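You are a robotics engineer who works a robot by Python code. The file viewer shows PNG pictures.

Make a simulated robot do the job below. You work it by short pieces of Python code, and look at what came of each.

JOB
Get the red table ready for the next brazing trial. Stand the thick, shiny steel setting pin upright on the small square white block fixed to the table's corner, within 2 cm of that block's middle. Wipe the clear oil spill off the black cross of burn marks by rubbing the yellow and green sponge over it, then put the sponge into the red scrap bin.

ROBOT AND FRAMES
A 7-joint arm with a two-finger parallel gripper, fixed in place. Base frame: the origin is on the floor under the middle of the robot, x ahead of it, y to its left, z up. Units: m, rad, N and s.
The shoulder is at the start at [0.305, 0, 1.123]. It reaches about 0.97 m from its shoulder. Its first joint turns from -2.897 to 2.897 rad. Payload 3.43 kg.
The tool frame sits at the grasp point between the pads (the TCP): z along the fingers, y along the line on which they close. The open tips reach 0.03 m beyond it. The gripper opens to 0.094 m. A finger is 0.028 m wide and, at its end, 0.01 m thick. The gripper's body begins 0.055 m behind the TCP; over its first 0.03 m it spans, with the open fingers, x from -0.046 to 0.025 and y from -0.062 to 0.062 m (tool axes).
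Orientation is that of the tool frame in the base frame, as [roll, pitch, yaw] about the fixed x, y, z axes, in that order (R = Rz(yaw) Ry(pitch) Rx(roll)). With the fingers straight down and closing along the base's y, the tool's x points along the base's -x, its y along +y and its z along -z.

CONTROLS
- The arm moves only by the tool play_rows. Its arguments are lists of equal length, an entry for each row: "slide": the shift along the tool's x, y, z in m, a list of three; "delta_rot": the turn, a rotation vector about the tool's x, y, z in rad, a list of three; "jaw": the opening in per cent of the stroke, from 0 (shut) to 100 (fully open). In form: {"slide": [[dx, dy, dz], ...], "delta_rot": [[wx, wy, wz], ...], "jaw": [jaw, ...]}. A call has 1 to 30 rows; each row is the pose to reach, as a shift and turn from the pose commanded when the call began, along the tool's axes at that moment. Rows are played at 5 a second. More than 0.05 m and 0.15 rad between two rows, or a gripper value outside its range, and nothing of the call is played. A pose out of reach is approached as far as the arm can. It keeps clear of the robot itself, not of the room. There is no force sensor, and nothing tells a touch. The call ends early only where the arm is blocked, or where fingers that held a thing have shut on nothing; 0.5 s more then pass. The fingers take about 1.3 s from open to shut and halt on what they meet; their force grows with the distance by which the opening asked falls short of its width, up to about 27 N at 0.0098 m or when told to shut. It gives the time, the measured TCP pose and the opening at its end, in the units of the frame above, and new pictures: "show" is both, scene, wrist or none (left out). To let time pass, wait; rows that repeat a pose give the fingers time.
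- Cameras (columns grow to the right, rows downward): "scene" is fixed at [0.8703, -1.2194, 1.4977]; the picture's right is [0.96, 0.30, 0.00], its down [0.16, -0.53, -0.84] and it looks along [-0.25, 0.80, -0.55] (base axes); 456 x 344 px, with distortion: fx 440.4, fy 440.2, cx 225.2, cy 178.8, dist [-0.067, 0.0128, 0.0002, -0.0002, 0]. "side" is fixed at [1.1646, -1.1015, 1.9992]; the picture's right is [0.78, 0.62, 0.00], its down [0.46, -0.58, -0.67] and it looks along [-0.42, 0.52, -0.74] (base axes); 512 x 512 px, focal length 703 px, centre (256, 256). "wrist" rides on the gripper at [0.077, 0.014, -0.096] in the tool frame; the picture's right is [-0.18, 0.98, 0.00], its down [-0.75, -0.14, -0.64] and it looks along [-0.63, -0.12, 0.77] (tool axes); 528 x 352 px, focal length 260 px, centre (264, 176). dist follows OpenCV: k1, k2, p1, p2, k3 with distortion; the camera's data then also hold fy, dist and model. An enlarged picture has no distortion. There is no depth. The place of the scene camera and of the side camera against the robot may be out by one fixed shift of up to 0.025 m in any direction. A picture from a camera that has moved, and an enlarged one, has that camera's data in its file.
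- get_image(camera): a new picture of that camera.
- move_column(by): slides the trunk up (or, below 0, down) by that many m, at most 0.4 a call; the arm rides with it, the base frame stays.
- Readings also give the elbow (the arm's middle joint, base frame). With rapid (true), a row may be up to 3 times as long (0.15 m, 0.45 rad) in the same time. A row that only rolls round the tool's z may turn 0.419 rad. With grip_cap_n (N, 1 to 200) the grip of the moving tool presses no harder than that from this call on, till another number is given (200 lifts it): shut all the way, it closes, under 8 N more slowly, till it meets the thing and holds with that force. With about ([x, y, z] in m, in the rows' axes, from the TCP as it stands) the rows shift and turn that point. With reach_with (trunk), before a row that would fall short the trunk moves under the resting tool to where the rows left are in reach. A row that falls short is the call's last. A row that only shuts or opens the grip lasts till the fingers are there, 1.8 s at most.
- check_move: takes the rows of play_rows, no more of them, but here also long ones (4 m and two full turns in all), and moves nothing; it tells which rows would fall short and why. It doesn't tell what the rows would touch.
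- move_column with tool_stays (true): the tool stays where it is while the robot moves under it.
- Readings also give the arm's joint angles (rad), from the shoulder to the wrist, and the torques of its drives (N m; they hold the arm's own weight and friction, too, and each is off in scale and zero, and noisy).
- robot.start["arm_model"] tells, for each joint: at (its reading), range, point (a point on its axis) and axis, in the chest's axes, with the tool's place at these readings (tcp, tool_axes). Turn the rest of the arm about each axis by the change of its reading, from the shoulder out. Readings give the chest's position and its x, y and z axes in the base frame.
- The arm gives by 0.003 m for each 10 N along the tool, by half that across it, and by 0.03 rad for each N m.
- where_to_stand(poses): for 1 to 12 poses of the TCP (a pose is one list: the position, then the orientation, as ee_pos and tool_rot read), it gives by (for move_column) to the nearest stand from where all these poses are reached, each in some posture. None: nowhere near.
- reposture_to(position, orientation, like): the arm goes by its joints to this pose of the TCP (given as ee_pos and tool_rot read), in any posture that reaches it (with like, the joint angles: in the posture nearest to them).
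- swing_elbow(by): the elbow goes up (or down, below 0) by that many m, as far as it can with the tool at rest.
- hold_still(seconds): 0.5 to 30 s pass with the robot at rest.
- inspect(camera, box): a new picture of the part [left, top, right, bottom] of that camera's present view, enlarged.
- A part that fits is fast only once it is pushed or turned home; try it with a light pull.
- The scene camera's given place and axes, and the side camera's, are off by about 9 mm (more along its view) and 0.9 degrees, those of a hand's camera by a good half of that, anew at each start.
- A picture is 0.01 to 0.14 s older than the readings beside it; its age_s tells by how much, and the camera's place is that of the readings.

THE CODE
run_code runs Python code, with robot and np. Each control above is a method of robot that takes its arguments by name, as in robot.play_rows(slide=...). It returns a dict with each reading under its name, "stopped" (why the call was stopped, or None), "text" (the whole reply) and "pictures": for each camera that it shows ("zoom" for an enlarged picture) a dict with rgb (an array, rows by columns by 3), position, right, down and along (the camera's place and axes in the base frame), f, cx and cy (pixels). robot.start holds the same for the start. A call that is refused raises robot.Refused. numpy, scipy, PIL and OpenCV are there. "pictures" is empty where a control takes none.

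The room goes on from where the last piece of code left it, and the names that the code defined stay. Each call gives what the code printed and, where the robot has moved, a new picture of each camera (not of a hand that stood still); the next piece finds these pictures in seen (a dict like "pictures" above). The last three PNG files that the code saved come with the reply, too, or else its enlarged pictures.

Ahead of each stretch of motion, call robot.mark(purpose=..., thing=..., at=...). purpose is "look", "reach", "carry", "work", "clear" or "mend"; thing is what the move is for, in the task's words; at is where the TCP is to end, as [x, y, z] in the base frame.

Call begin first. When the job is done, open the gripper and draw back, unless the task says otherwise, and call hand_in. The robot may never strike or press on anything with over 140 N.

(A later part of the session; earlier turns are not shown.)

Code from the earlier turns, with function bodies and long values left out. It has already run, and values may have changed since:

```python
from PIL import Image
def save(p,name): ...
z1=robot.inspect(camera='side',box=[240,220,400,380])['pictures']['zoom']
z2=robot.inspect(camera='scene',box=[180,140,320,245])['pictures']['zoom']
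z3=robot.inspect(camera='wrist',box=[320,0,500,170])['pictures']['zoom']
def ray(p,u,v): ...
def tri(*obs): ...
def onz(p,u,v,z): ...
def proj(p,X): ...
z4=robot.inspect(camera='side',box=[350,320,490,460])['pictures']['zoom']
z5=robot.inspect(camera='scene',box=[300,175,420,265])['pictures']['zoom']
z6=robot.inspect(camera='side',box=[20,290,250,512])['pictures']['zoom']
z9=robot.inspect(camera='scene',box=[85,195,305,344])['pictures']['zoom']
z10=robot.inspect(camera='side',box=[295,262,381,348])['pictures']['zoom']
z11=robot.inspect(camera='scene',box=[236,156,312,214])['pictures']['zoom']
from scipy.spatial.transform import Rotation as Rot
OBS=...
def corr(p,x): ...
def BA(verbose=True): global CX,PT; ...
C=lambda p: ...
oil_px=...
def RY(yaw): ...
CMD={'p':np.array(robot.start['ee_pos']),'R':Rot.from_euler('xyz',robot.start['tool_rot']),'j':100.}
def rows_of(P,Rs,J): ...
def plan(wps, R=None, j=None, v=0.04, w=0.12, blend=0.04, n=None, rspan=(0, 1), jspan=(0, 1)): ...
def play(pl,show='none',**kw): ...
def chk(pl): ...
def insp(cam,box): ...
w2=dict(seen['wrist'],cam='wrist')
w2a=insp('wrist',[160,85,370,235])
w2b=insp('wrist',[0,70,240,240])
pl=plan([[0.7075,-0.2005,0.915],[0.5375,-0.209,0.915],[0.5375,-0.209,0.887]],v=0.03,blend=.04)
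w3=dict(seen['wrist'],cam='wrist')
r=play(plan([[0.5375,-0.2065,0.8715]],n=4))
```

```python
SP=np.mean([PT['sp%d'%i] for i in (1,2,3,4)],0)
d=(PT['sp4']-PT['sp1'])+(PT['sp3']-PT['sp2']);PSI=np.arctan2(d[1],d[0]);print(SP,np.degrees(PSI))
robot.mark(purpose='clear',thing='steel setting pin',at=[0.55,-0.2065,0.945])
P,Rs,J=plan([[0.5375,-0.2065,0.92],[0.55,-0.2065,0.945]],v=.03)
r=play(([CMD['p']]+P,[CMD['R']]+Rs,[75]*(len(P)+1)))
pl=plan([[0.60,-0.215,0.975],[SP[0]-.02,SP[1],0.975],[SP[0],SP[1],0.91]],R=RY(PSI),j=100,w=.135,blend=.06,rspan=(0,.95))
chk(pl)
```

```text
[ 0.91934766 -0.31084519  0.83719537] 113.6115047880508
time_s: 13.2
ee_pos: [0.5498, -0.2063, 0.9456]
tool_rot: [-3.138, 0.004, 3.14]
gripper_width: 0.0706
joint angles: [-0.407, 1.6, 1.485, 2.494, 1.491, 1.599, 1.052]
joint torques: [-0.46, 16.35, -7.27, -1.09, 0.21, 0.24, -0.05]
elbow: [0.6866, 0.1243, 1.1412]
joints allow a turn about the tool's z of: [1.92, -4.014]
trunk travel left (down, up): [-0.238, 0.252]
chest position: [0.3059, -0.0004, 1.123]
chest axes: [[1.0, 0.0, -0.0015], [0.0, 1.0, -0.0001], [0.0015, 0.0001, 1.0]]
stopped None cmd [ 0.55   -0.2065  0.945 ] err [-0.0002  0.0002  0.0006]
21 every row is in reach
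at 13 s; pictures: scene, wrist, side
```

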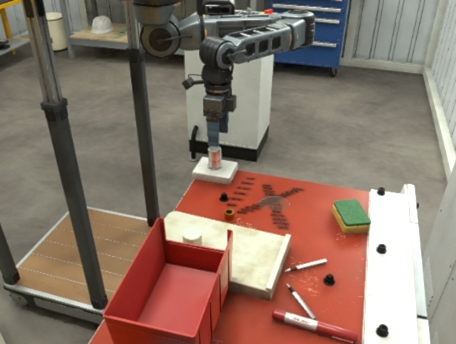

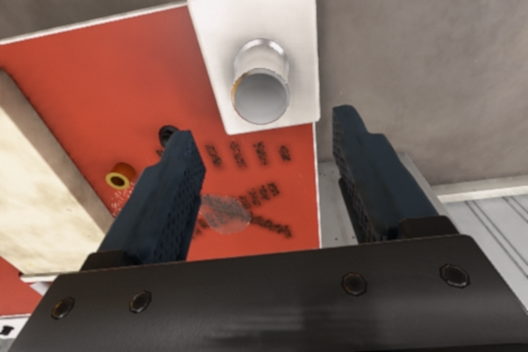

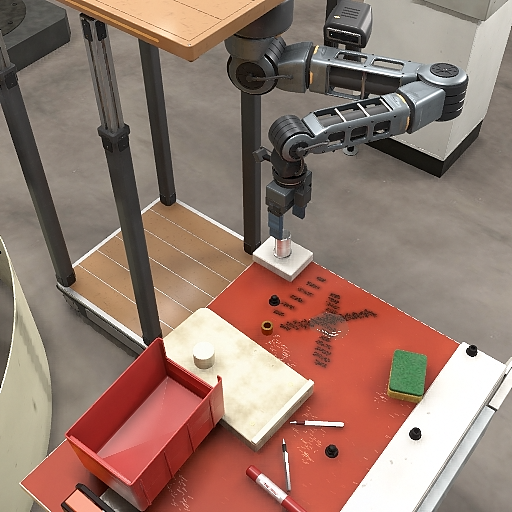

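```python
w5=dict(seen['wrist'],cam='wrist')
robot.mark(purpose='reach',thing='yellow and green sponge',at=[SP[0],SP[1],0.848])
r=play(pl)
w6a=insp('wrist',[130,30,400,210]); s6=insp('scene',[300,150,420,250]); d6=insp('side',[350,300,490,440])
```

```text
time_s: 17.7
ee_pos: [0.9189, -0.3119, 0.9098]
tool_rot: [3.14, -0.002, -1.16]
gripper_width: 0.0918
joint angles: [-0.054, 1.593, 1.625, 1.119, 1.527, 1.529, 0.096]
joint torques: [-1.01, 27.62, -8.87, -0.45, 0.21, 0.27, -0.12]
elbow: [0.71, -0.0179, 1.132]
joints allow a turn about the tool's z of: [2.793, -3.142]
trunk travel left (down, up): [-0.238, 0.252]
chest position: [0.3062, -0.0002, 1.1212]
chest axes: [[1.0, -0.0001, -0.0018], [0.0001, 1.0, 0.0002], [0.0018, -0.0002, 1.0]]
stopped None cmd [ 0.9193 -0.3108  0.91  ] err [-0.0004 -0.0011 -0.0002]
at 18 s; pictures: scene, wrist, side, 046_zoom.png, 047_zoom.png, 048_zoom.png
```

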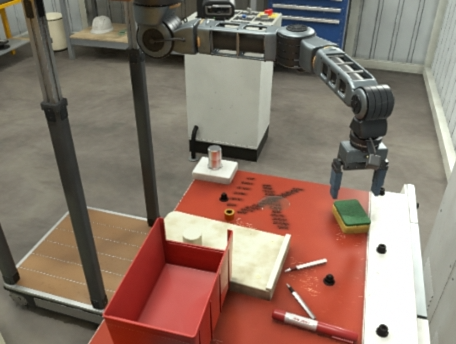

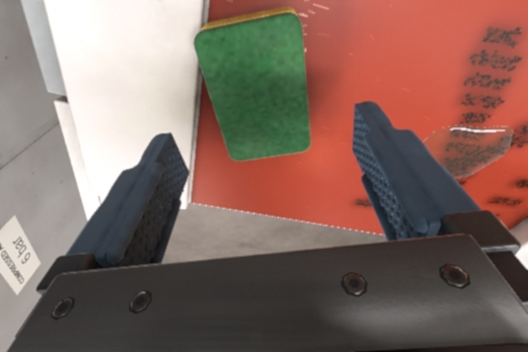

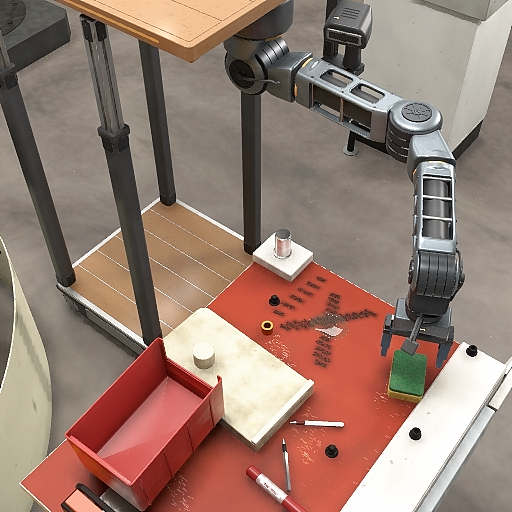

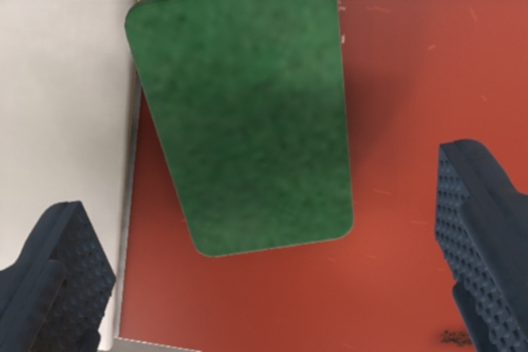

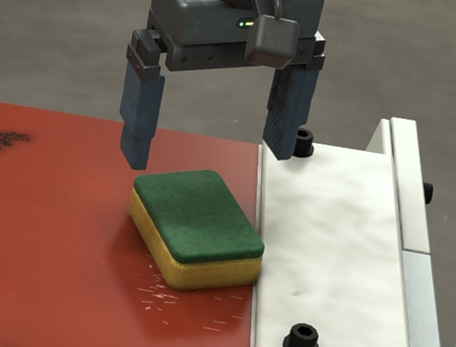

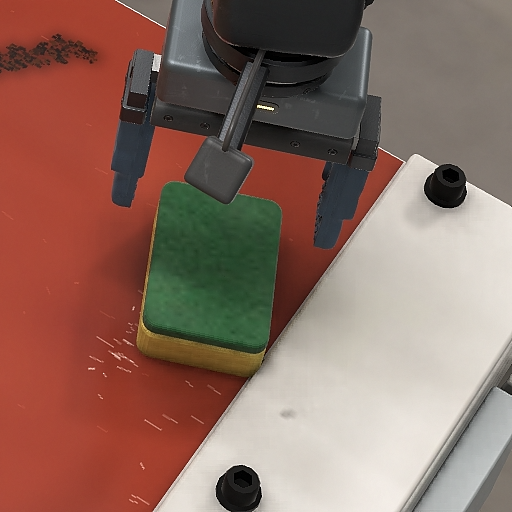

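```python
w6=dict(seen['wrist'],cam='wrist')
OBS['sp1'].append((w6,300.5,11.5));OBS['sp2'].append((w6,191,33));OBS['sp3'].append((w6,232,162));OBS['sp4'].append((w6,311,151))
OBS['blkC'].append((w5,227,134));OBS['blkD'].append((w5,319,120))
OBS['brass'].append((w5,117.5,181))
BA()
for u,v in((300.5,11.5),(191,33),(232,162),(311,151)): print(onz(C(w6),u,v,.837))
w6b=insp('wrist',[130,130,265,220]); s6b=insp('scene',[345,170,421,228]); d6b=insp('side',[425,310,511,396])
```

```text
[-0.001  -0.0018  0.002  -0.01    0.0089  0.0034  0.0009  0.0012  0.0021
  0.0075  0.0023  0.0099 -0.0005  0.0017  0.002   0.0022  0.0068 -0.012
 -0.0028  0.0127 -0.0022] 46.55987189802248
pintop [ 0.7104 -0.1994  0.8646] [0.0007 0.0008 0.0042] [0.4, 0.6, 1.1, 1.8, 0.8]
brass [ 0.6329 -0.3856  0.8261] [0.0013 0.0013 0.0041] [0.1, 0.5, 0.8, 0.2, 0.1]
bolt1 [ 0.5974 -0.3139  0.8202] [0.0012 0.0018 0.0045] [1.9, 0.7, 1.6]
blkC [ 0.5925 -0.2486  0.8309] [0.0011 0.0012 0.0043] [1.0, 4.1, 0.4, 0.6]
blkD [ 0.5927 -0.1639  0.8304] [0.001  0.0012 0.0044] [2.1, 1.5, 0.8, 0.2]
blkA [ 0.4869 -0.1648  0.8301] [0.001  0.0013 0.0044] [0.6, 0.6, 0.4]
blkB [ 0.4882 -0.2484  0.8297] [0.0011 0.0015 0.0044] [1.8, 2.3, 3.1, 2.2]
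ring1 [ 0.7585 -0.4758  0.8365] [0.0013 0.0014 0.0042] [0.3, 1.3, 1.5, 0.5]
ring2 [ 0.7522 -0.5858  0.8366] [0.0017 0.0014 0.0043] [0.7, 0.4, 1.2]
pen1end [ 0.8798 -0.4723  0.8111] [0.0013 0.0014 0.0044] [0.4, 1.1, 0.3, 0.7]
pen2end [ 0.8745 -0.6386  0.8125] [0.0018 0.0016 0.0046] [0.7, 0.8, 0.5]
rb1 [ 0.9941 -0.1782  0.8288] [0.0011 0.0022 0.0046] [0.5, 0.7]
rb2 [ 0.9952 -0.4106  0.8291] [0.0012 0.0015 0.0045] [0.3, 0.9, 1.0]
rb3 [ 0.9983 -0.637   0.8291] [0.002  0.0019 0.0046] [0.6, 0.9]
knob [ 0.5929 -0.5356  0.8715] [0.0018 0.0016 0.0045] [0.7, 0.7, 0.3]
bin1 [ 0.5652 -0.8392  0.9516] [0.0035 0.0022 0.005 ] [2.0, 1.5, 4.4]
bin2 [ 0.5585 -0.6074  0.9579] [0.0019 0.0015 0.0044] [1.3, 2.2, 0.5]
bin3 [ 0.6996 -0.6043  0.9613] [0.0021 0.0018 0.0048] [1.6, 0.5, 5.0]
bin4 [ 0.7127 -0.8383  0.9567] [0.0027 0.0022 0.0046] [1.4, 2.7]
sp1 [ 0.9111 -0.3688  0.8351] [0.001  0.0011 0.0044] [4.0, 2.2, 1.2, 0.7]
sp2 [ 0.9708 -0.343   0.8356] [0.001  0.0012 0.0044] [2.0, 1.3, 1.4, 0.5]
sp3 [ 0.9321 -0.2544  0.8355] [0.0009 0.0016 0.0045] [0.6, 0.4, 1.1]
sp4 [ 0.873  -0.2814  0.8359] [0.0009 0.0015 0.0045] [0.9, 1.7, 0.2]
pinbase [ 0.711  -0.1996  0.8071] [0.0009 0.0012 0.0044] [0.4, 0.7, 2.6, 3.5]
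xend1 [ 0.7917 -0.2114  0.8051] [0.0007 0.0008 0.0043] [0.9, 2.4, 0.8]
[ 0.9117 -0.3688  0.837 ]
[ 0.9702 -0.3436  0.837 ]
[ 0.9321 -0.2566  0.837 ]
[ 0.8736 -0.2821  0.837 ]
at 18 s; pictures: 050_zoom.png, 051_zoom.png, 052_zoom.png
```

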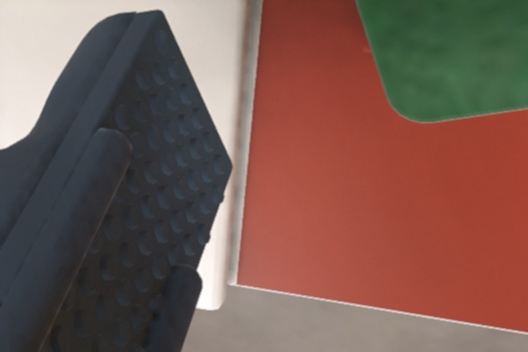

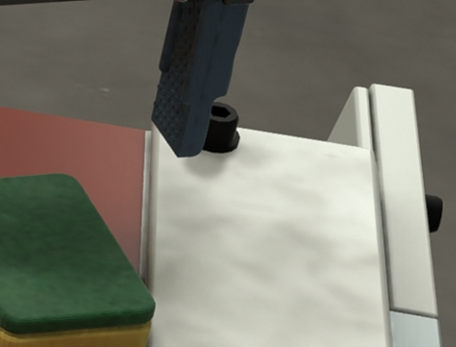

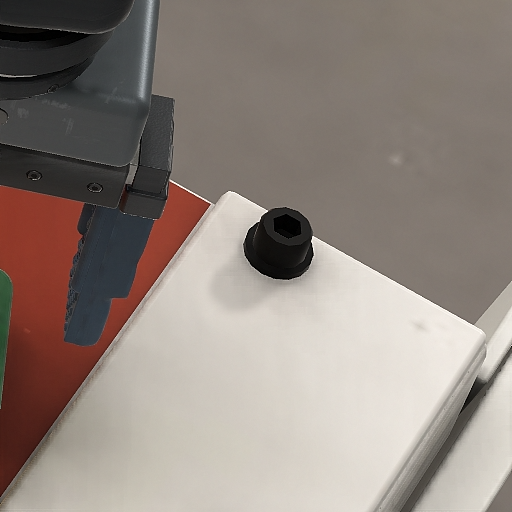

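```python
print('rail',tri((C(w6b),220,308),(C(d6b),228,193),(C(z5),268,57)))
print('tablecorner',tri((C(w6b),237,284),(C(s6b),145,131)))
print('bolt base',tri((C(z4),238.5,417),(C(z5),307.5,286)))
Rm=Rot.from_euler('xyz',r['tool_rot'])
from PIL import ImageDraw
def draw(p,Xs,name,sc=2):
    im=Image.fromarray(np.asarray(p['rgb']).astype(np.uint8));im=im.resize((im.width*sc,im.height*sc),Image.LANCZOS);D=ImageDraw.Draw(im)
    for X in Xs:
        u,v=proj(C(p),X)*sc;D.ellipse([u-2,v-2,u+2,v+2],fill=(0,255,255))
    im.save(name)
tips=[np.array(r['ee_pos'])+Rm.apply([sx*.014,sy*(r['gripper_width']/2+t),.03]) for sx in(-1,1) for sy in(-1,1) for t in(0,.01)]
draw(s6,tips,'a.png');draw(d6,tips,'b.png');draw(w6,tips,'c.png')
```

```text
rail (array([ 0.9698, -0.1648,  0.8128]), [0.0005, 0.0005, 0.0002])
tablecorner (array([ 0.9669, -0.1627,  0.8017]), [0.0005, 0.0005])
bolt base (array([ 0.9962, -0.4104,  0.8166]), [0.0005, 0.0005])
at 18 s; pictures: a.png, b.png, c.png
```

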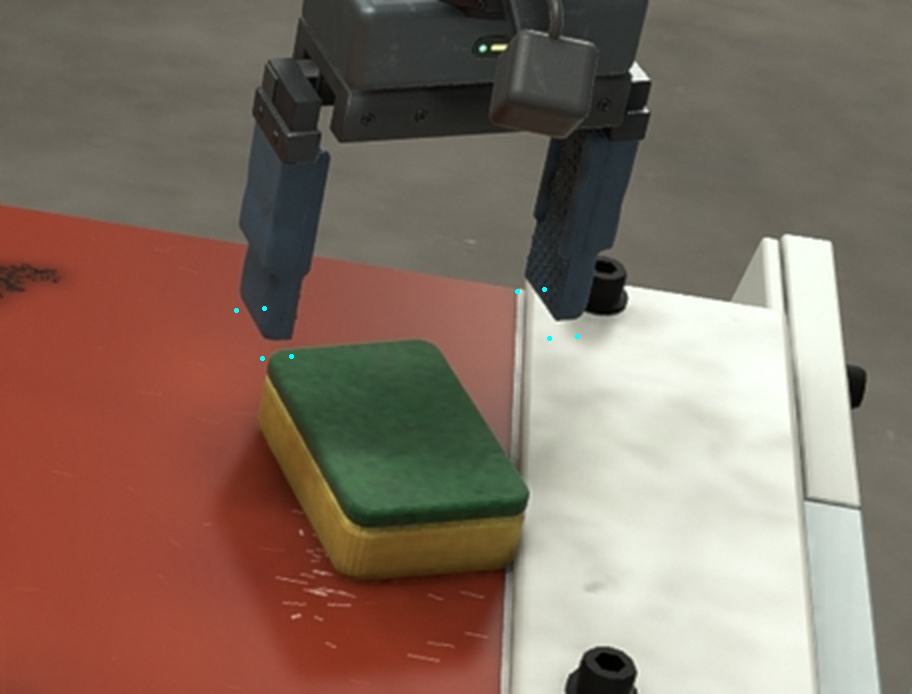

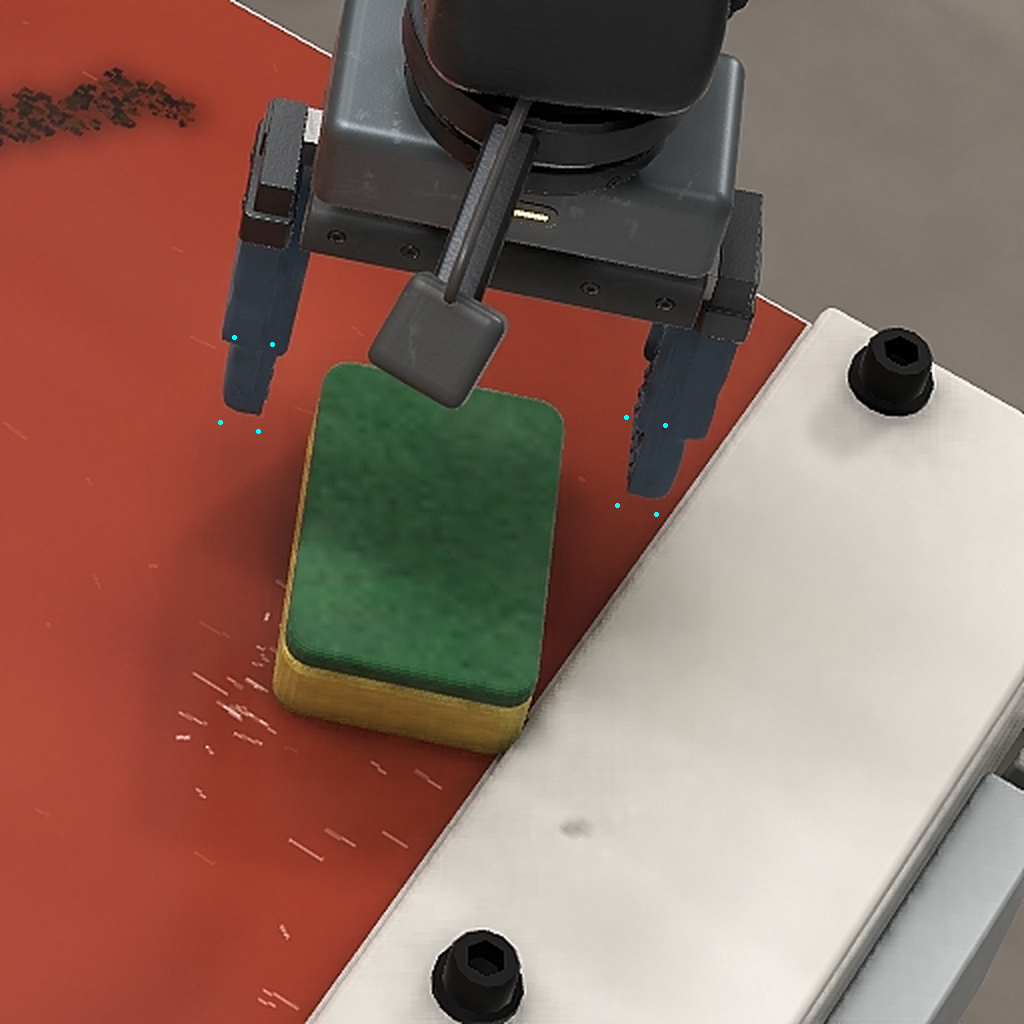

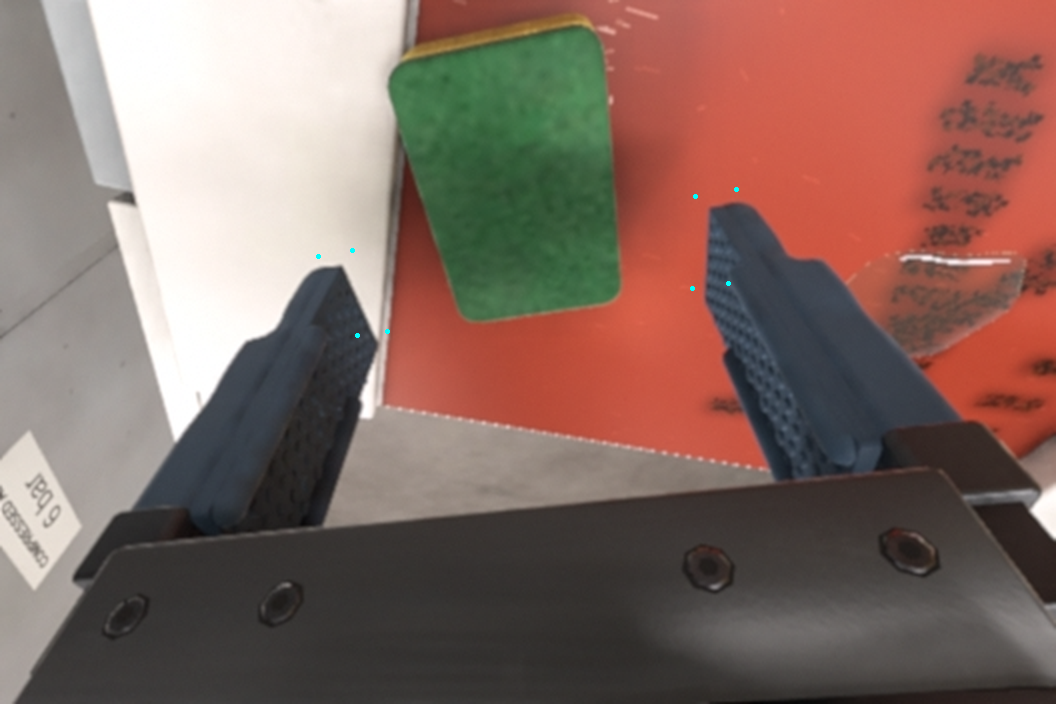

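```python
robot.mark(purpose='reach',thing='yellow and green sponge',at=[0.9215,-0.312,0.8425])
P,Rs,J=plan([[0.9215,-0.312,0.8425]],v=0.02,j=92)
P.append(P[-1]);Rs.append(Rs[-1]);J.append(0)
r=play((P,Rs,J))
w7a=insp('wrist',[100,40,430,260]); s7=insp('scene',[300,170,420,260]); d7=insp('side',[350,300,490,440])
```

```text
time_s: 21.6
ee_pos: [0.9204, -0.3112, 0.8463]
tool_rot: [-3.141, -0.005, -1.161]
gripper_width: 0.0219
joint angles: [-0.042, 1.511, 1.674, 1.089, 1.578, 1.445, 0.11]
joint torques: [-0.83, 23.99, -5.91, 0.06, 0.29, 0.21, -0.03]
elbow: [0.7095, -0.0233, 1.0963]
joints allow a turn about the tool's z of: [2.793, -3.142]
trunk travel left (down, up): [-0.238, 0.252]
chest position: [0.306, -0.0, 1.1213]
chest axes: [[1.0, 0.0, -0.0016], [0.0, 1.0, 0.0001], [0.0016, -0.0001, 1.0]]
stopped None cmd [ 0.9215 -0.312   0.8425] err [-0.0011  0.0008  0.0038]
at 22 s; pictures: scene, wrist, side, 054_zoom.png, 055_zoom.png, 056_zoom.png
```

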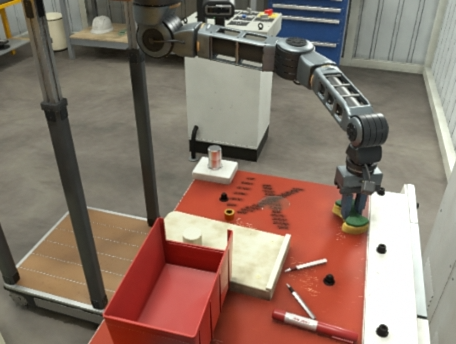

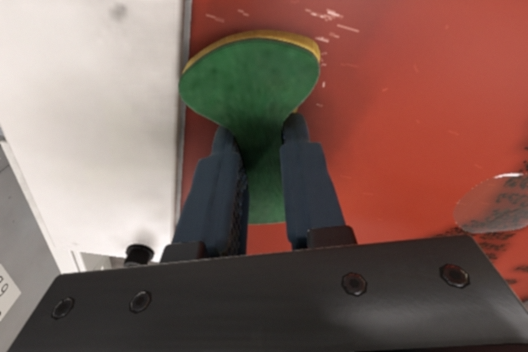

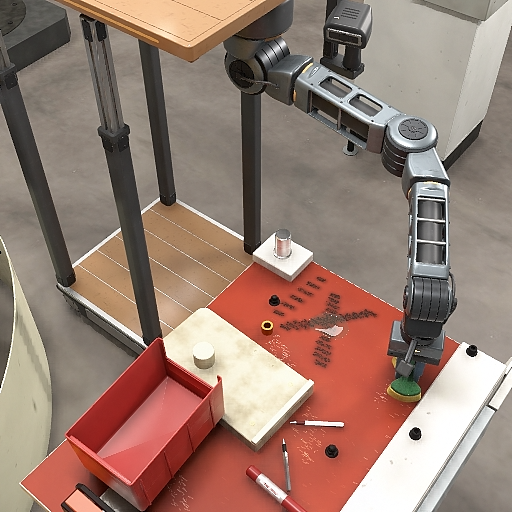

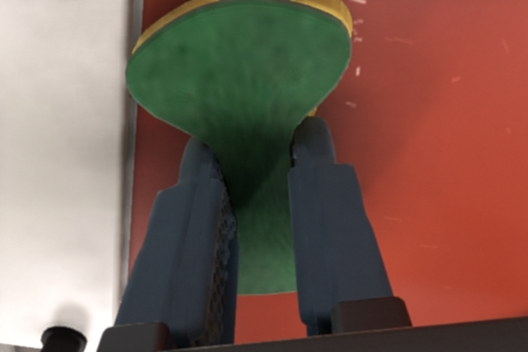

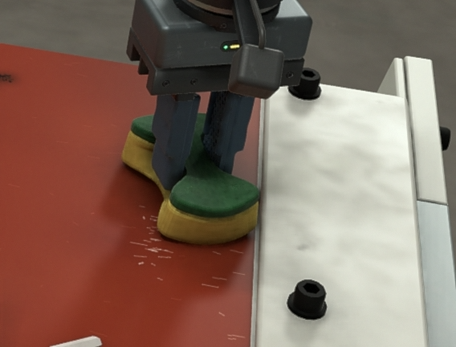

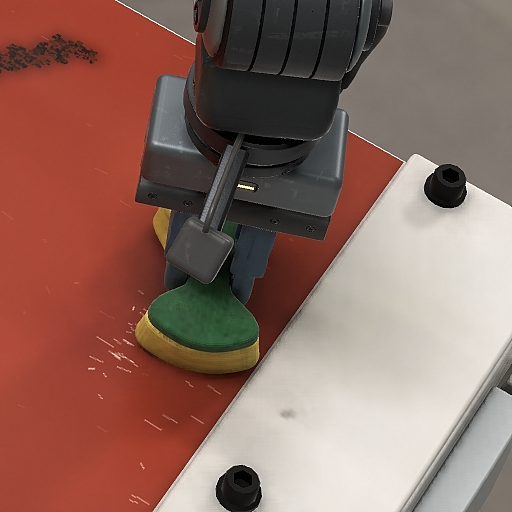

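```python
OIL=np.array([onz(C(z10),u,v,0.8055) for u,v in oil_px]);print(OIL.min(0),OIL.max(0),OIL.mean(0))
O2=np.array([onz(C(w2b),u,v,0.8055) for u,v in [(160,100),(134,155),(145,180),(250,275),(300,293),(335,293),(375,195),(300,123)]]);print(O2)
YW=float((OIL[:,1].min()+OIL[:,1].max())/2)
pl=plan([[0.918,-0.312,0.89],[0.815,YW,0.89],[0.815,YW,0.866]],R=RY(np.pi/2),v=.03,blend=.035,rspan=(.2,.95))
chk(pl)
robot.mark(purpose='carry',thing='yellow and green sponge',at=[0.815,YW,0.866])
r=play(pl)
s8=insp('scene',[250,165,350,240]); d8=insp('side',[290,280,420,410])
```

```text
[ 0.686  -0.326   0.8055] [ 0.7706 -0.2564  0.8055] [ 0.72742308 -0.29196923  0.8055    ]
[[ 0.6855 -0.3076  0.8055]
 [ 0.701  -0.3271  0.8055]
 [ 0.7101 -0.3298  0.8055]
 [ 0.7557 -0.3191  0.8055]
 [ 0.7679 -0.3054  0.8055]
 [ 0.7701 -0.2921  0.8055]
 [ 0.7281 -0.2596  0.8055]
 [ 0.6992 -0.2715  0.8055]]
8 every row is in reach
time_s: 24.1
ee_pos: [0.8139, -0.289, 0.8684]
tool_rot: [3.14, -0.001, -1.57]
gripper_width: 0.0298
joint angles: [-0.227, 1.55, 1.665, 1.6, 1.595, 1.477, 0.194]
joint torques: [-0.32, 23.79, -9.95, -0.08, 0.07, 0.26, -0.01]
elbow: [0.7027, 0.0525, 1.1114]
joints allow a turn about the tool's z of: [2.793, -3.142]
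trunk travel left (down, up): [-0.238, 0.252]
chest position: [0.3059, -0.0003, 1.1217]
chest axes: [[1.0, 0.0, -0.0017], [0.0, 1.0, 0.0], [0.0017, 0.0, 1.0]]
stopped None cmd [ 0.815  -0.2912  0.866 ] err [-0.0011  0.0022  0.0024]
at 24 s; pictures: scene, wrist, side, 060_zoom.png, 061_zoom.png
```

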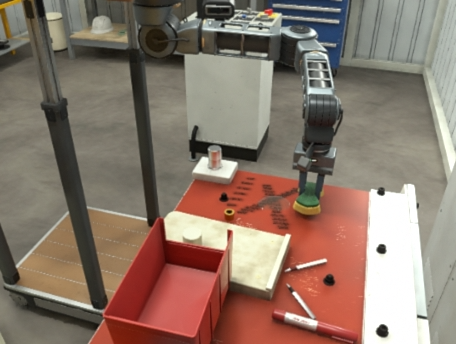

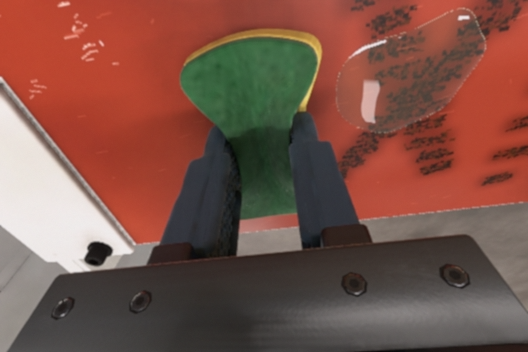

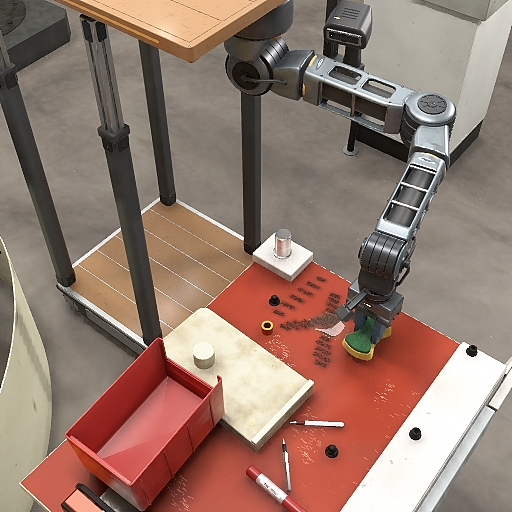

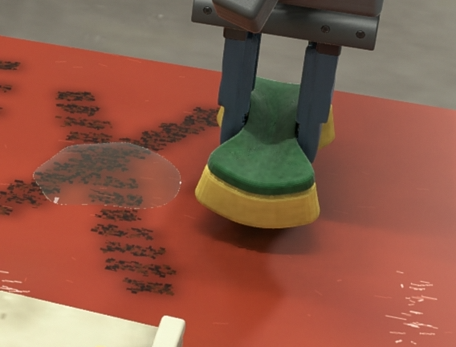

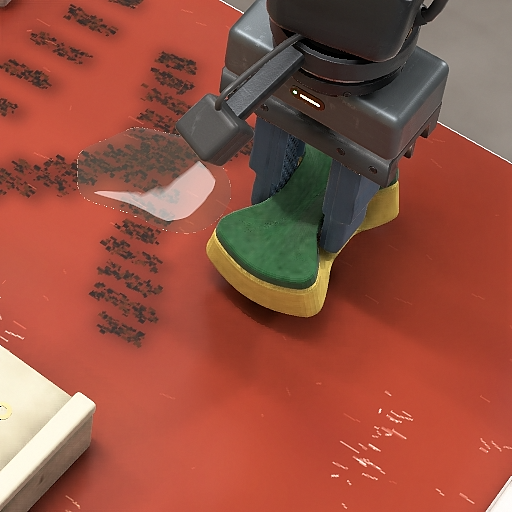

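```python
w8=dict(seen['wrist'],cam='wrist')
ZW=0.8415
def strokes(p0,legs,step=.02):
    P=[];p=np.array(p0,float)
    for q in legs:
        q=np.array(q,float);n=max(2,int(np.ceil(np.linalg.norm(q-p)/step*1.4)))
        for i in range(1,n+1): P.append(p+(q-p)*(1-np.cos(np.pi*i/n))/2)
        p=q
    return P
P=[np.array(x) for x in([0.814,YW,0.858],[0.811,YW,0.848],[0.805,YW,ZW])]
P+=strokes(P[-1],[[0.68,YW-.003,ZW],[0.80,YW,ZW]])
robot.mark(purpose='work',thing='oil spill on the black cross',at=[0.80,YW,ZW])
pl=(P,[CMD['R']]*len(P),[0]*len(P));chk(pl)
r=play(pl)
s9=insp('scene',[235,165,335,240]); d9=insp('side',[275,275,395,395])
```

```text
21 every row is in reach
time_s: 28.7
ee_pos: [0.7957, -0.2902, 0.8492]
tool_rot: [3.125, 0.0, -1.567]
gripper_width: 0.007
joint angles: [-0.229, 1.524, 1.688, 1.641, 1.609, 1.461, 0.152]
joint torques: [-2.34, 19.21, -4.76, -2.86, 2.23, -0.13, 0.05]
elbow: [0.7067, 0.0523, 1.0989]
joints allow a turn about the tool's z of: [2.793, -3.142]
trunk travel left (down, up): [-0.238, 0.252]
chest position: [0.3069, 0.0001, 1.1201]
chest axes: [[1.0, 0.0, -0.0012], [0.0, 1.0, -0.0002], [0.0012, 0.0002, 1.0]]
stopped None cmd [ 0.8    -0.2912  0.8415] err [-0.0043  0.001   0.0077]
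at 29 s; pictures: scene, wrist, side, 065_zoom.png, 066_zoom.png
```

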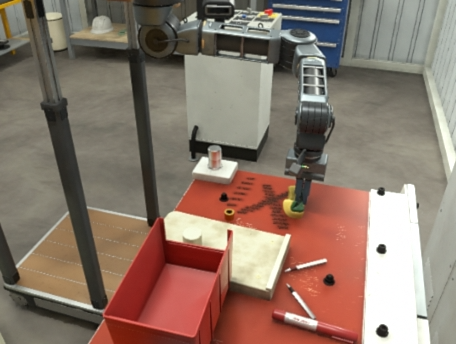

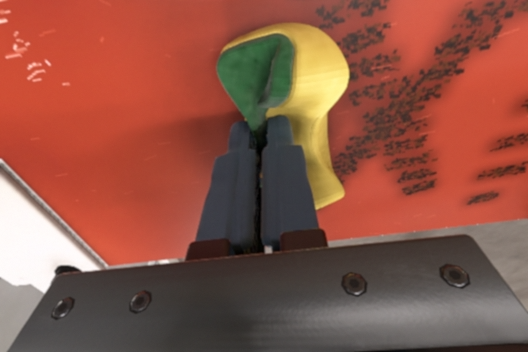

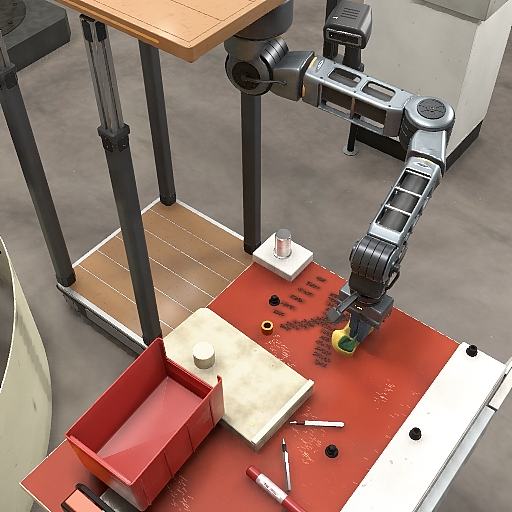

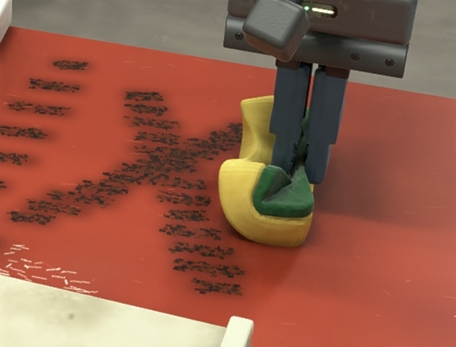

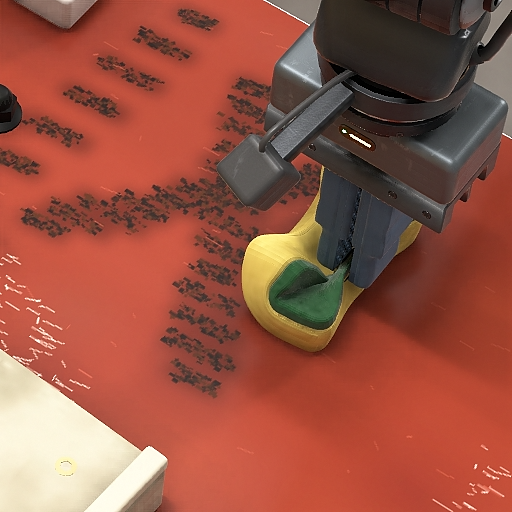

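```python
w9a=insp('wrist',[300,0,528,190]); w9b=insp('wrist',[150,10,420,220]); d9a=insp('side',[295,285,381,371])
```

```text
at 29 s; pictures: 068_zoom.png, 069_zoom.png, 070_zoom.png
```

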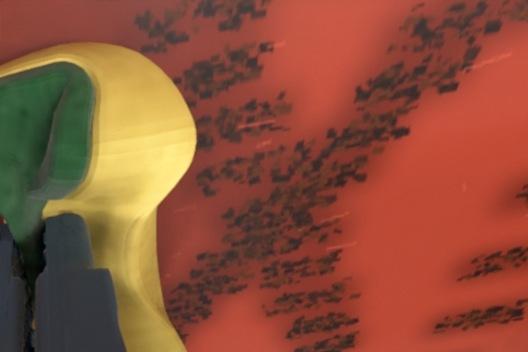

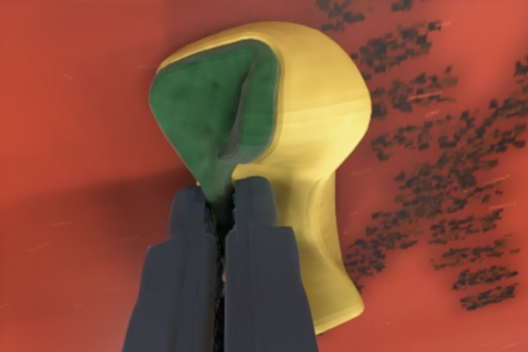

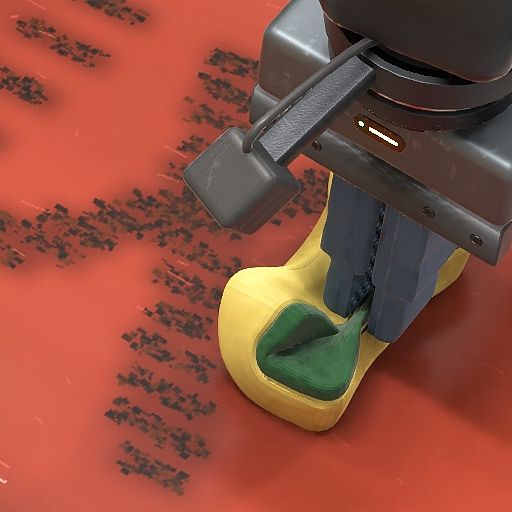

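```python
robot.mark(purpose='carry',thing='yellow and green sponge',at=[0.797,YW,0.905])
r=play(plan([[0.797,YW,0.905]],v=.016))
s10=insp('scene',[235,155,335,230]); d10=insp('side',[295,285,381,371]); w10=insp('wrist',[150,0,450,200])
```

```text
time_s: 30.3
ee_pos: [0.7966, -0.2907, 0.9063]
tool_rot: [-3.141, 0.003, -1.564]
gripper_width: 0.0073
joint angles: [-0.237, 1.606, 1.625, 1.669, 1.543, 1.517, 0.136]
joint torques: [0.44, 22.73, -9.79, -1.46, 0.11, 0.22, 0.01]
elbow: [0.7047, 0.0586, 1.1333]
joints allow a turn about the tool's z of: [2.793, -3.142]
trunk travel left (down, up): [-0.238, 0.252]
chest position: [0.3071, -0.0002, 1.1212]
chest axes: [[1.0, 0.0, -0.0017], [0.0, 1.0, 0.0], [0.0017, 0.0, 1.0]]
stopped None cmd [ 0.797  -0.2912  0.905 ] err [-0.0004  0.0005  0.0013]
at 30 s; pictures: scene, wrist, side, 072_zoom.png, 073_zoom.png, 074_zoom.png
```

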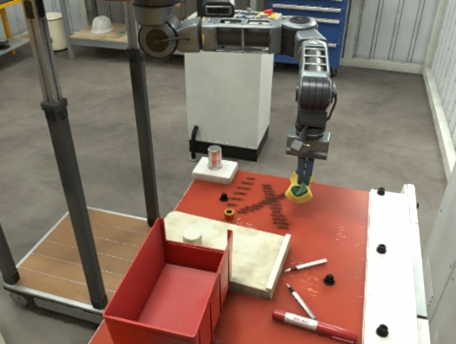

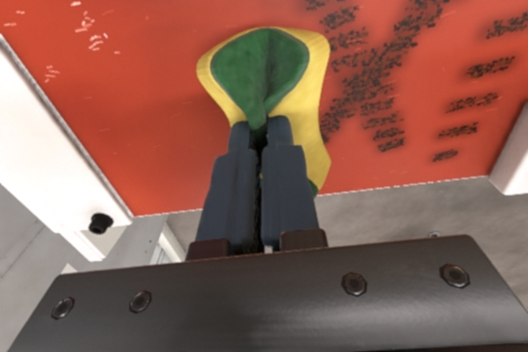

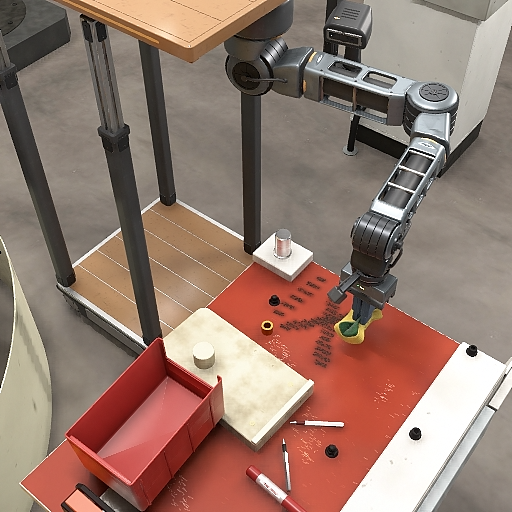

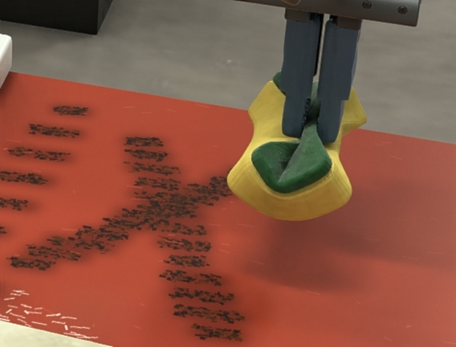

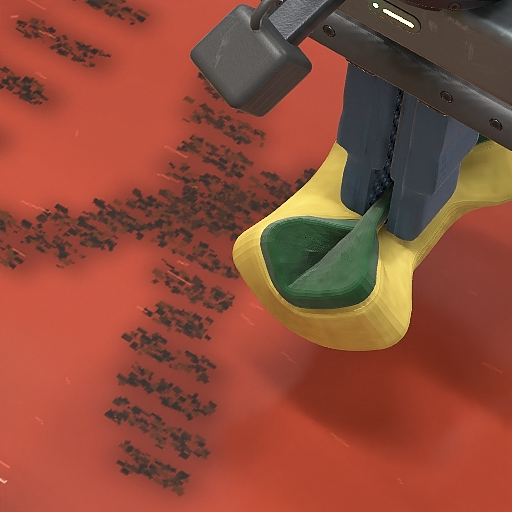

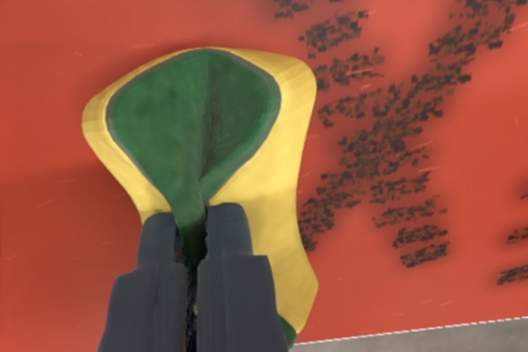

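```python
s11=insp('scene',[236,156,312,214]); d11=insp('side',[295,262,381,348]); s12=insp('scene',[232,180,308,238])
def enh(a):
    a=np.asarray(a).astype(float);g=a[...,1];m=np.median(g[g.shape[0]//2:])
    return np.clip((g-m)*4+128,0,255).astype(np.uint8)
Image.fromarray(np.hstack([enh(z11['rgb']),enh(s11['rgb'])])).save('a.png')
Image.fromarray(np.hstack([enh(z10['rgb']),enh(d11['rgb'])])).save('b.png')
Image.fromarray(s12['rgb']).resize((912,694),Image.LANCZOS).save('c.png')
```

```text
at 30 s; pictures: a.png, b.png, c.png
```

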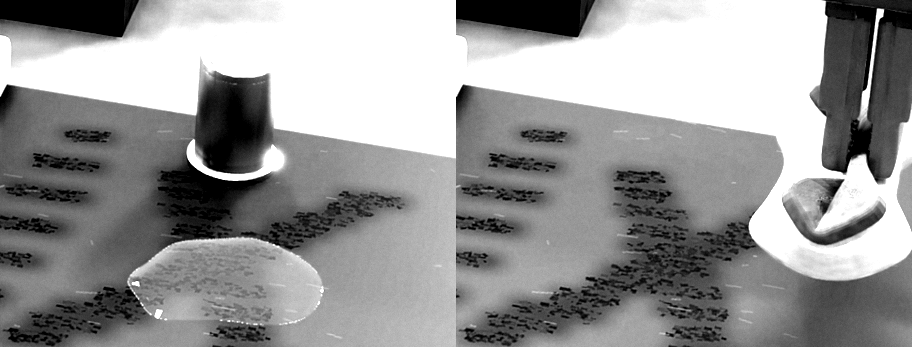

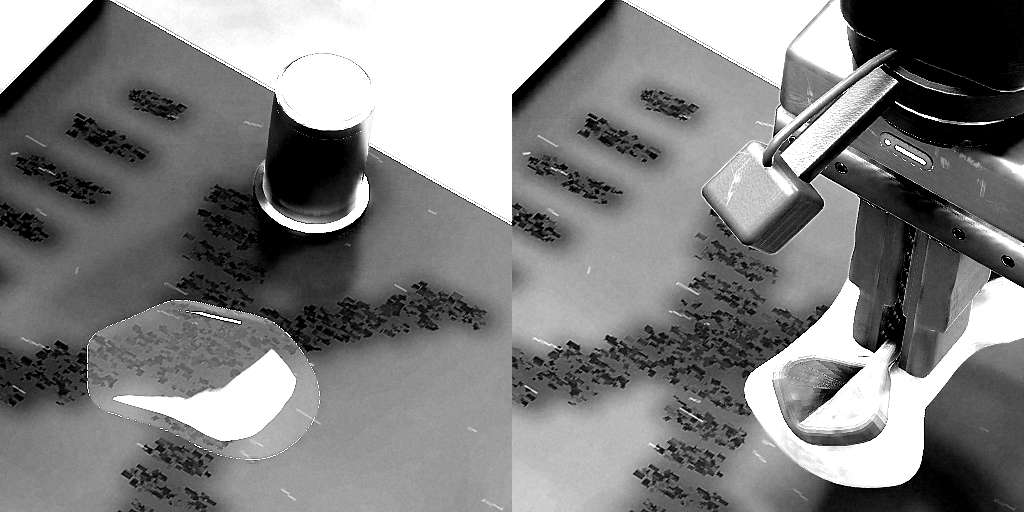

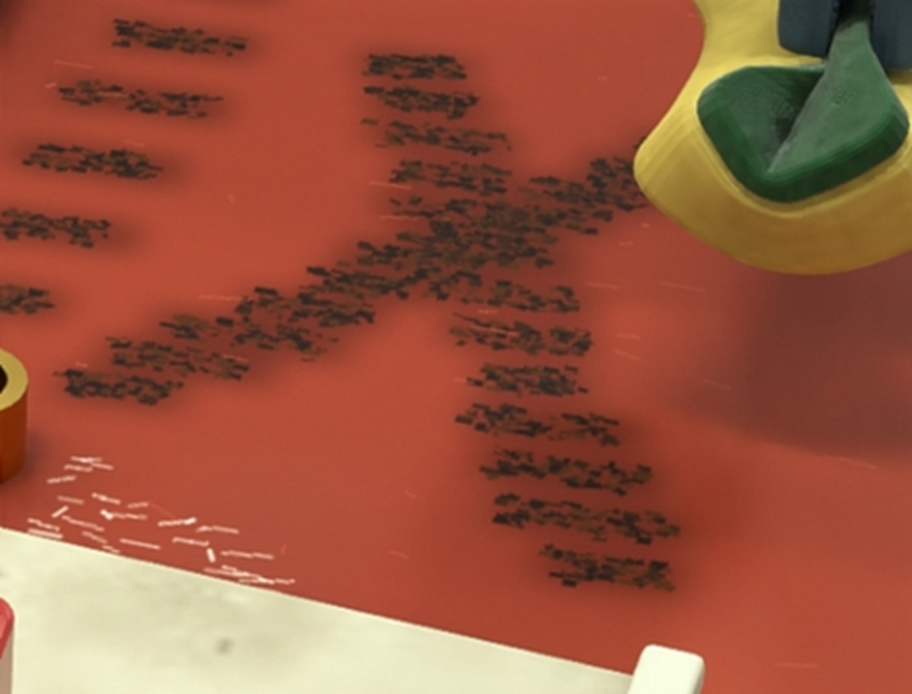

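```python
RB=Rot.from_euler('z',np.radians(2))*Rot.from_euler('x',-np.radians(20))*RY(np.pi/2)
print(RB.as_matrix().round(2))
print('front wall',tri((C(z6),325,167),(C(z9),169,111)),tri((C(z6),430,235),(C(z9),291,131)),'floor',tri((C(z6),329,210),(C(z9),170,159)))
pl=plan([[0.745,-0.43,1.045],[0.634,-0.66,1.05],[0.633,-0.695,1.01]],R=RB,v=.032,blend=.07,rspan=(.15,.95))
c=robot.check_move(**rows_of(*pl));print(len(pl[0]),c['text'])
if 'every row is in reach' in c['text']:
    robot.mark(purpose='carry',thing='yellow and green sponge',at=[0.633,-0.70,0.882])
    r=play(pl)
    s13=insp('scene',[85,130,305,344]); d13=insp('side',[40,260,280,512])
```

```text
[[ 0.03 -1.    0.01]
 [-0.94 -0.03 -0.34]
 [ 0.34  0.   -0.94]]
front wall (array([ 0.5644, -0.6065,  0.9044]), [0.0, 0.0]) (array([ 0.6865, -0.6102,  0.9178]), [0.0038, 0.0038]) floor (array([ 0.5619, -0.6087,  0.8405]), [0.0007, 0.0007])
21 every row is in reach
time_s: 35.3
ee_pos: [0.6336, -0.6958, 1.0118]
tool_rot: [-3.139, -0.348, -1.536]
gripper_width: 0.0066
joint angles: [0.632, 1.674, 1.513, 0.977, 1.55, 1.328, -0.084]
joint torques: [-0.94, 28.87, -7.47, -0.29, 0.07, -0.15, -0.06]
elbow: [0.6042, -0.2682, 1.167]
joints allow a turn about the tool's z of: [2.967, -2.793]
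trunk travel left (down, up): [-0.238, 0.252]
chest position: [0.3069, 0.0002, 1.1223]
chest axes: [[1.0, 0.0, -0.0015], [0.0, 1.0, 0.0009], [0.0015, -0.0009, 1.0]]
stopped None cmd [ 0.633 -0.695  1.01 ] err [ 0.0006 -0.0008  0.0018]
at 35 s; pictures: scene, wrist, side, 081_zoom.png, 082_zoom.png
```

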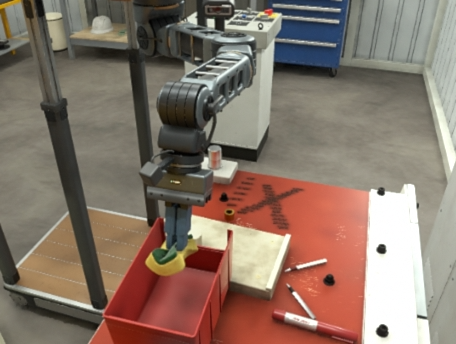

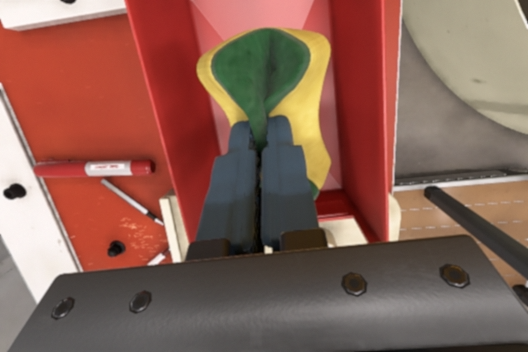

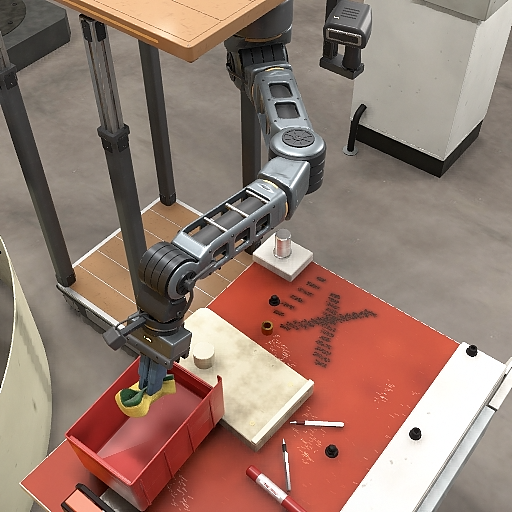

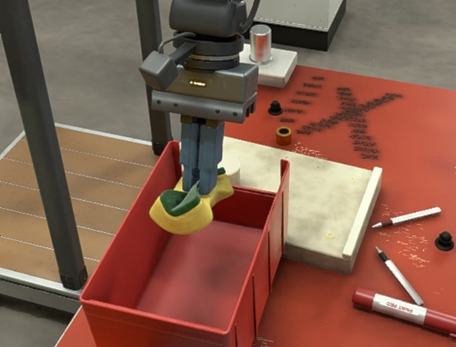

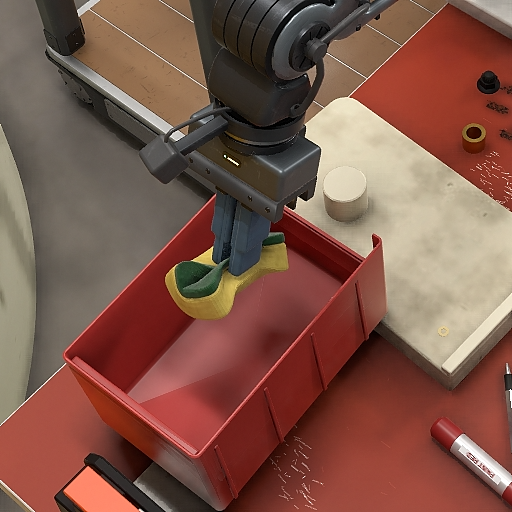

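```python
w11=dict(seen['wrist'],cam='wrist')
print([onz(C(w11),u,v,.957) for u,v in [(128,3),(150,95),(175,190),(400,3),(396,100),(391,190)]])
print('floor',tri((C(d13),121,390),(C(z6),170,381))[0], [onz(C(z6),170,381,z) for z in(.81,.84)])
print('sponge bottom',tri((C(d13),188,314),(C(s13),178,233)))
d14=insp('side',[240,220,400,380]); s14=insp('scene',[180,140,320,245]); d15=insp('side',[280,280,400,400])
pl=plan([[0.633,-0.703,0.89]],v=.025);chk(pl)
```

```text
[array([ 0.7048, -0.786 ,  0.957 ]), array([ 0.7059, -0.7348,  0.957 ]), array([ 0.7056, -0.6679,  0.957 ]), array([ 0.5528, -0.7648,  0.957 ]), array([ 0.5526, -0.7134,  0.957 ]), array([ 0.5533, -0.6533,  0.957 ])]
floor [ 1.1622 -1.0878  1.9947] [array([ 0.5566, -0.7969,  0.81  ]), array([ 0.5719, -0.8043,  0.84  ])]
sponge bottom (array([ 0.6328, -0.762 ,  0.9817]), [0.0002, 0.0002])
7 every row is in reach
at 35 s; pictures: scene, wrist, side, 084_zoom.png, 085_zoom.png, 086_zoom.png
```

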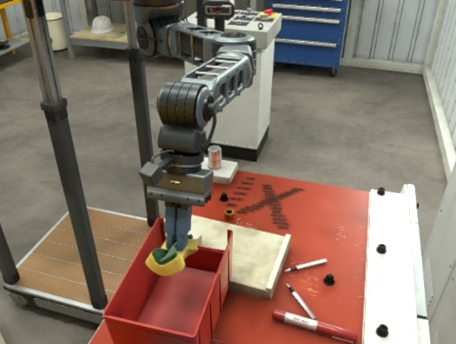

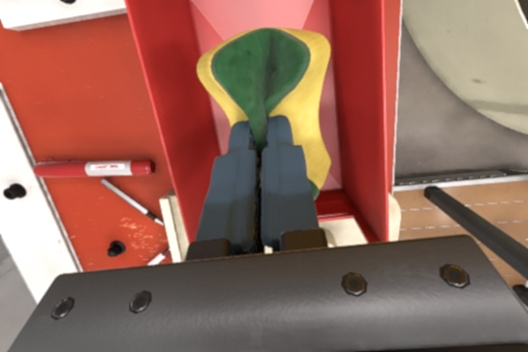

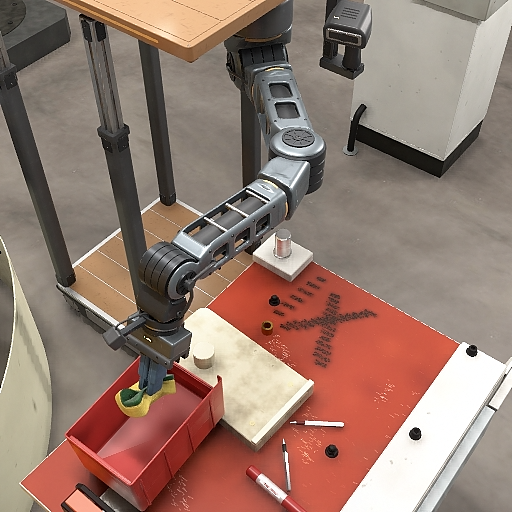

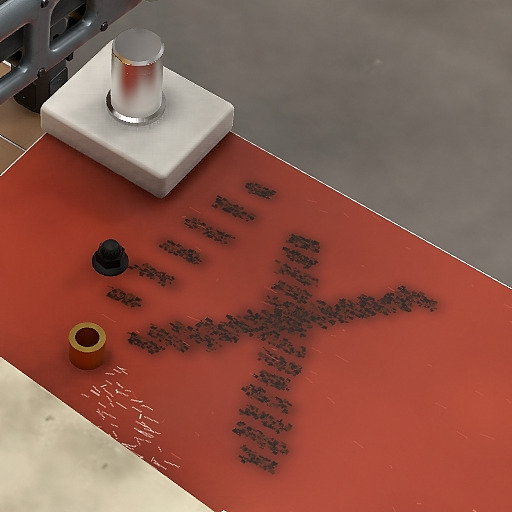

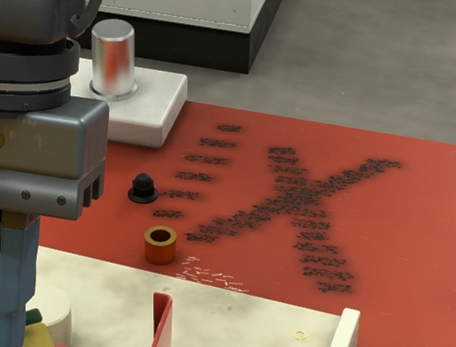

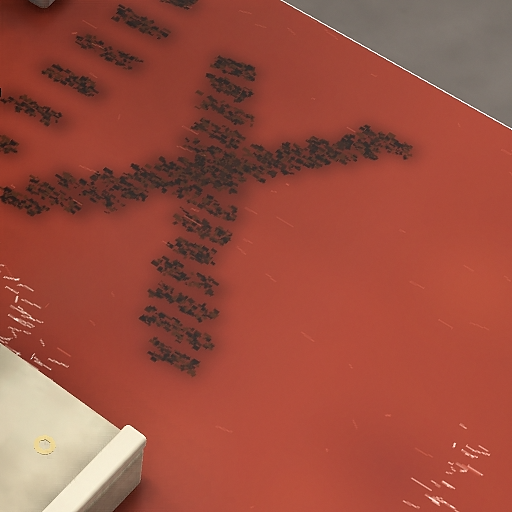

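```python
RB2=Rot.from_euler('x',-np.radians(20))*RY(np.pi/2)
robot.mark(purpose='carry',thing='yellow and green sponge',at=[0.630,-0.705,0.882])
P,Rs,J=plan([[0.630,-0.705,0.882]],R=RB2,v=.025)
P.append(P[-1]);Rs.append(Rs[-1]);J.append(80)
r=play((P,Rs,J))
d16=insp('side',[40,290,262,512])
```

```text
time_s: 37.8
ee_pos: [0.6295, -0.7039, 0.8824]
tool_rot: [-3.137, -0.348, -1.568]
gripper_width: 0.0746
joint angles: [0.653, 1.51, 1.592, 0.953, 1.628, 1.168, -0.044]
joint torques: [0.3, 28.01, -8.01, 0.37, 0.24, -0.2, 0.06]
elbow: [0.5981, -0.2742, 1.0943]
joints allow a turn about the tool's z of: [2.967, -2.967]
trunk travel left (down, up): [-0.238, 0.252]
chest position: [0.3069, 0.0002, 1.1223]
chest axes: [[1.0, 0.0, -0.0015], [0.0, 1.0, 0.0009], [0.0015, -0.0009, 1.0]]
stopped None cmd [ 0.63  -0.705  0.882] err [-0.0005  0.0011  0.0004]
at 38 s; pictures: scene, wrist, side, 090_zoom.png
```

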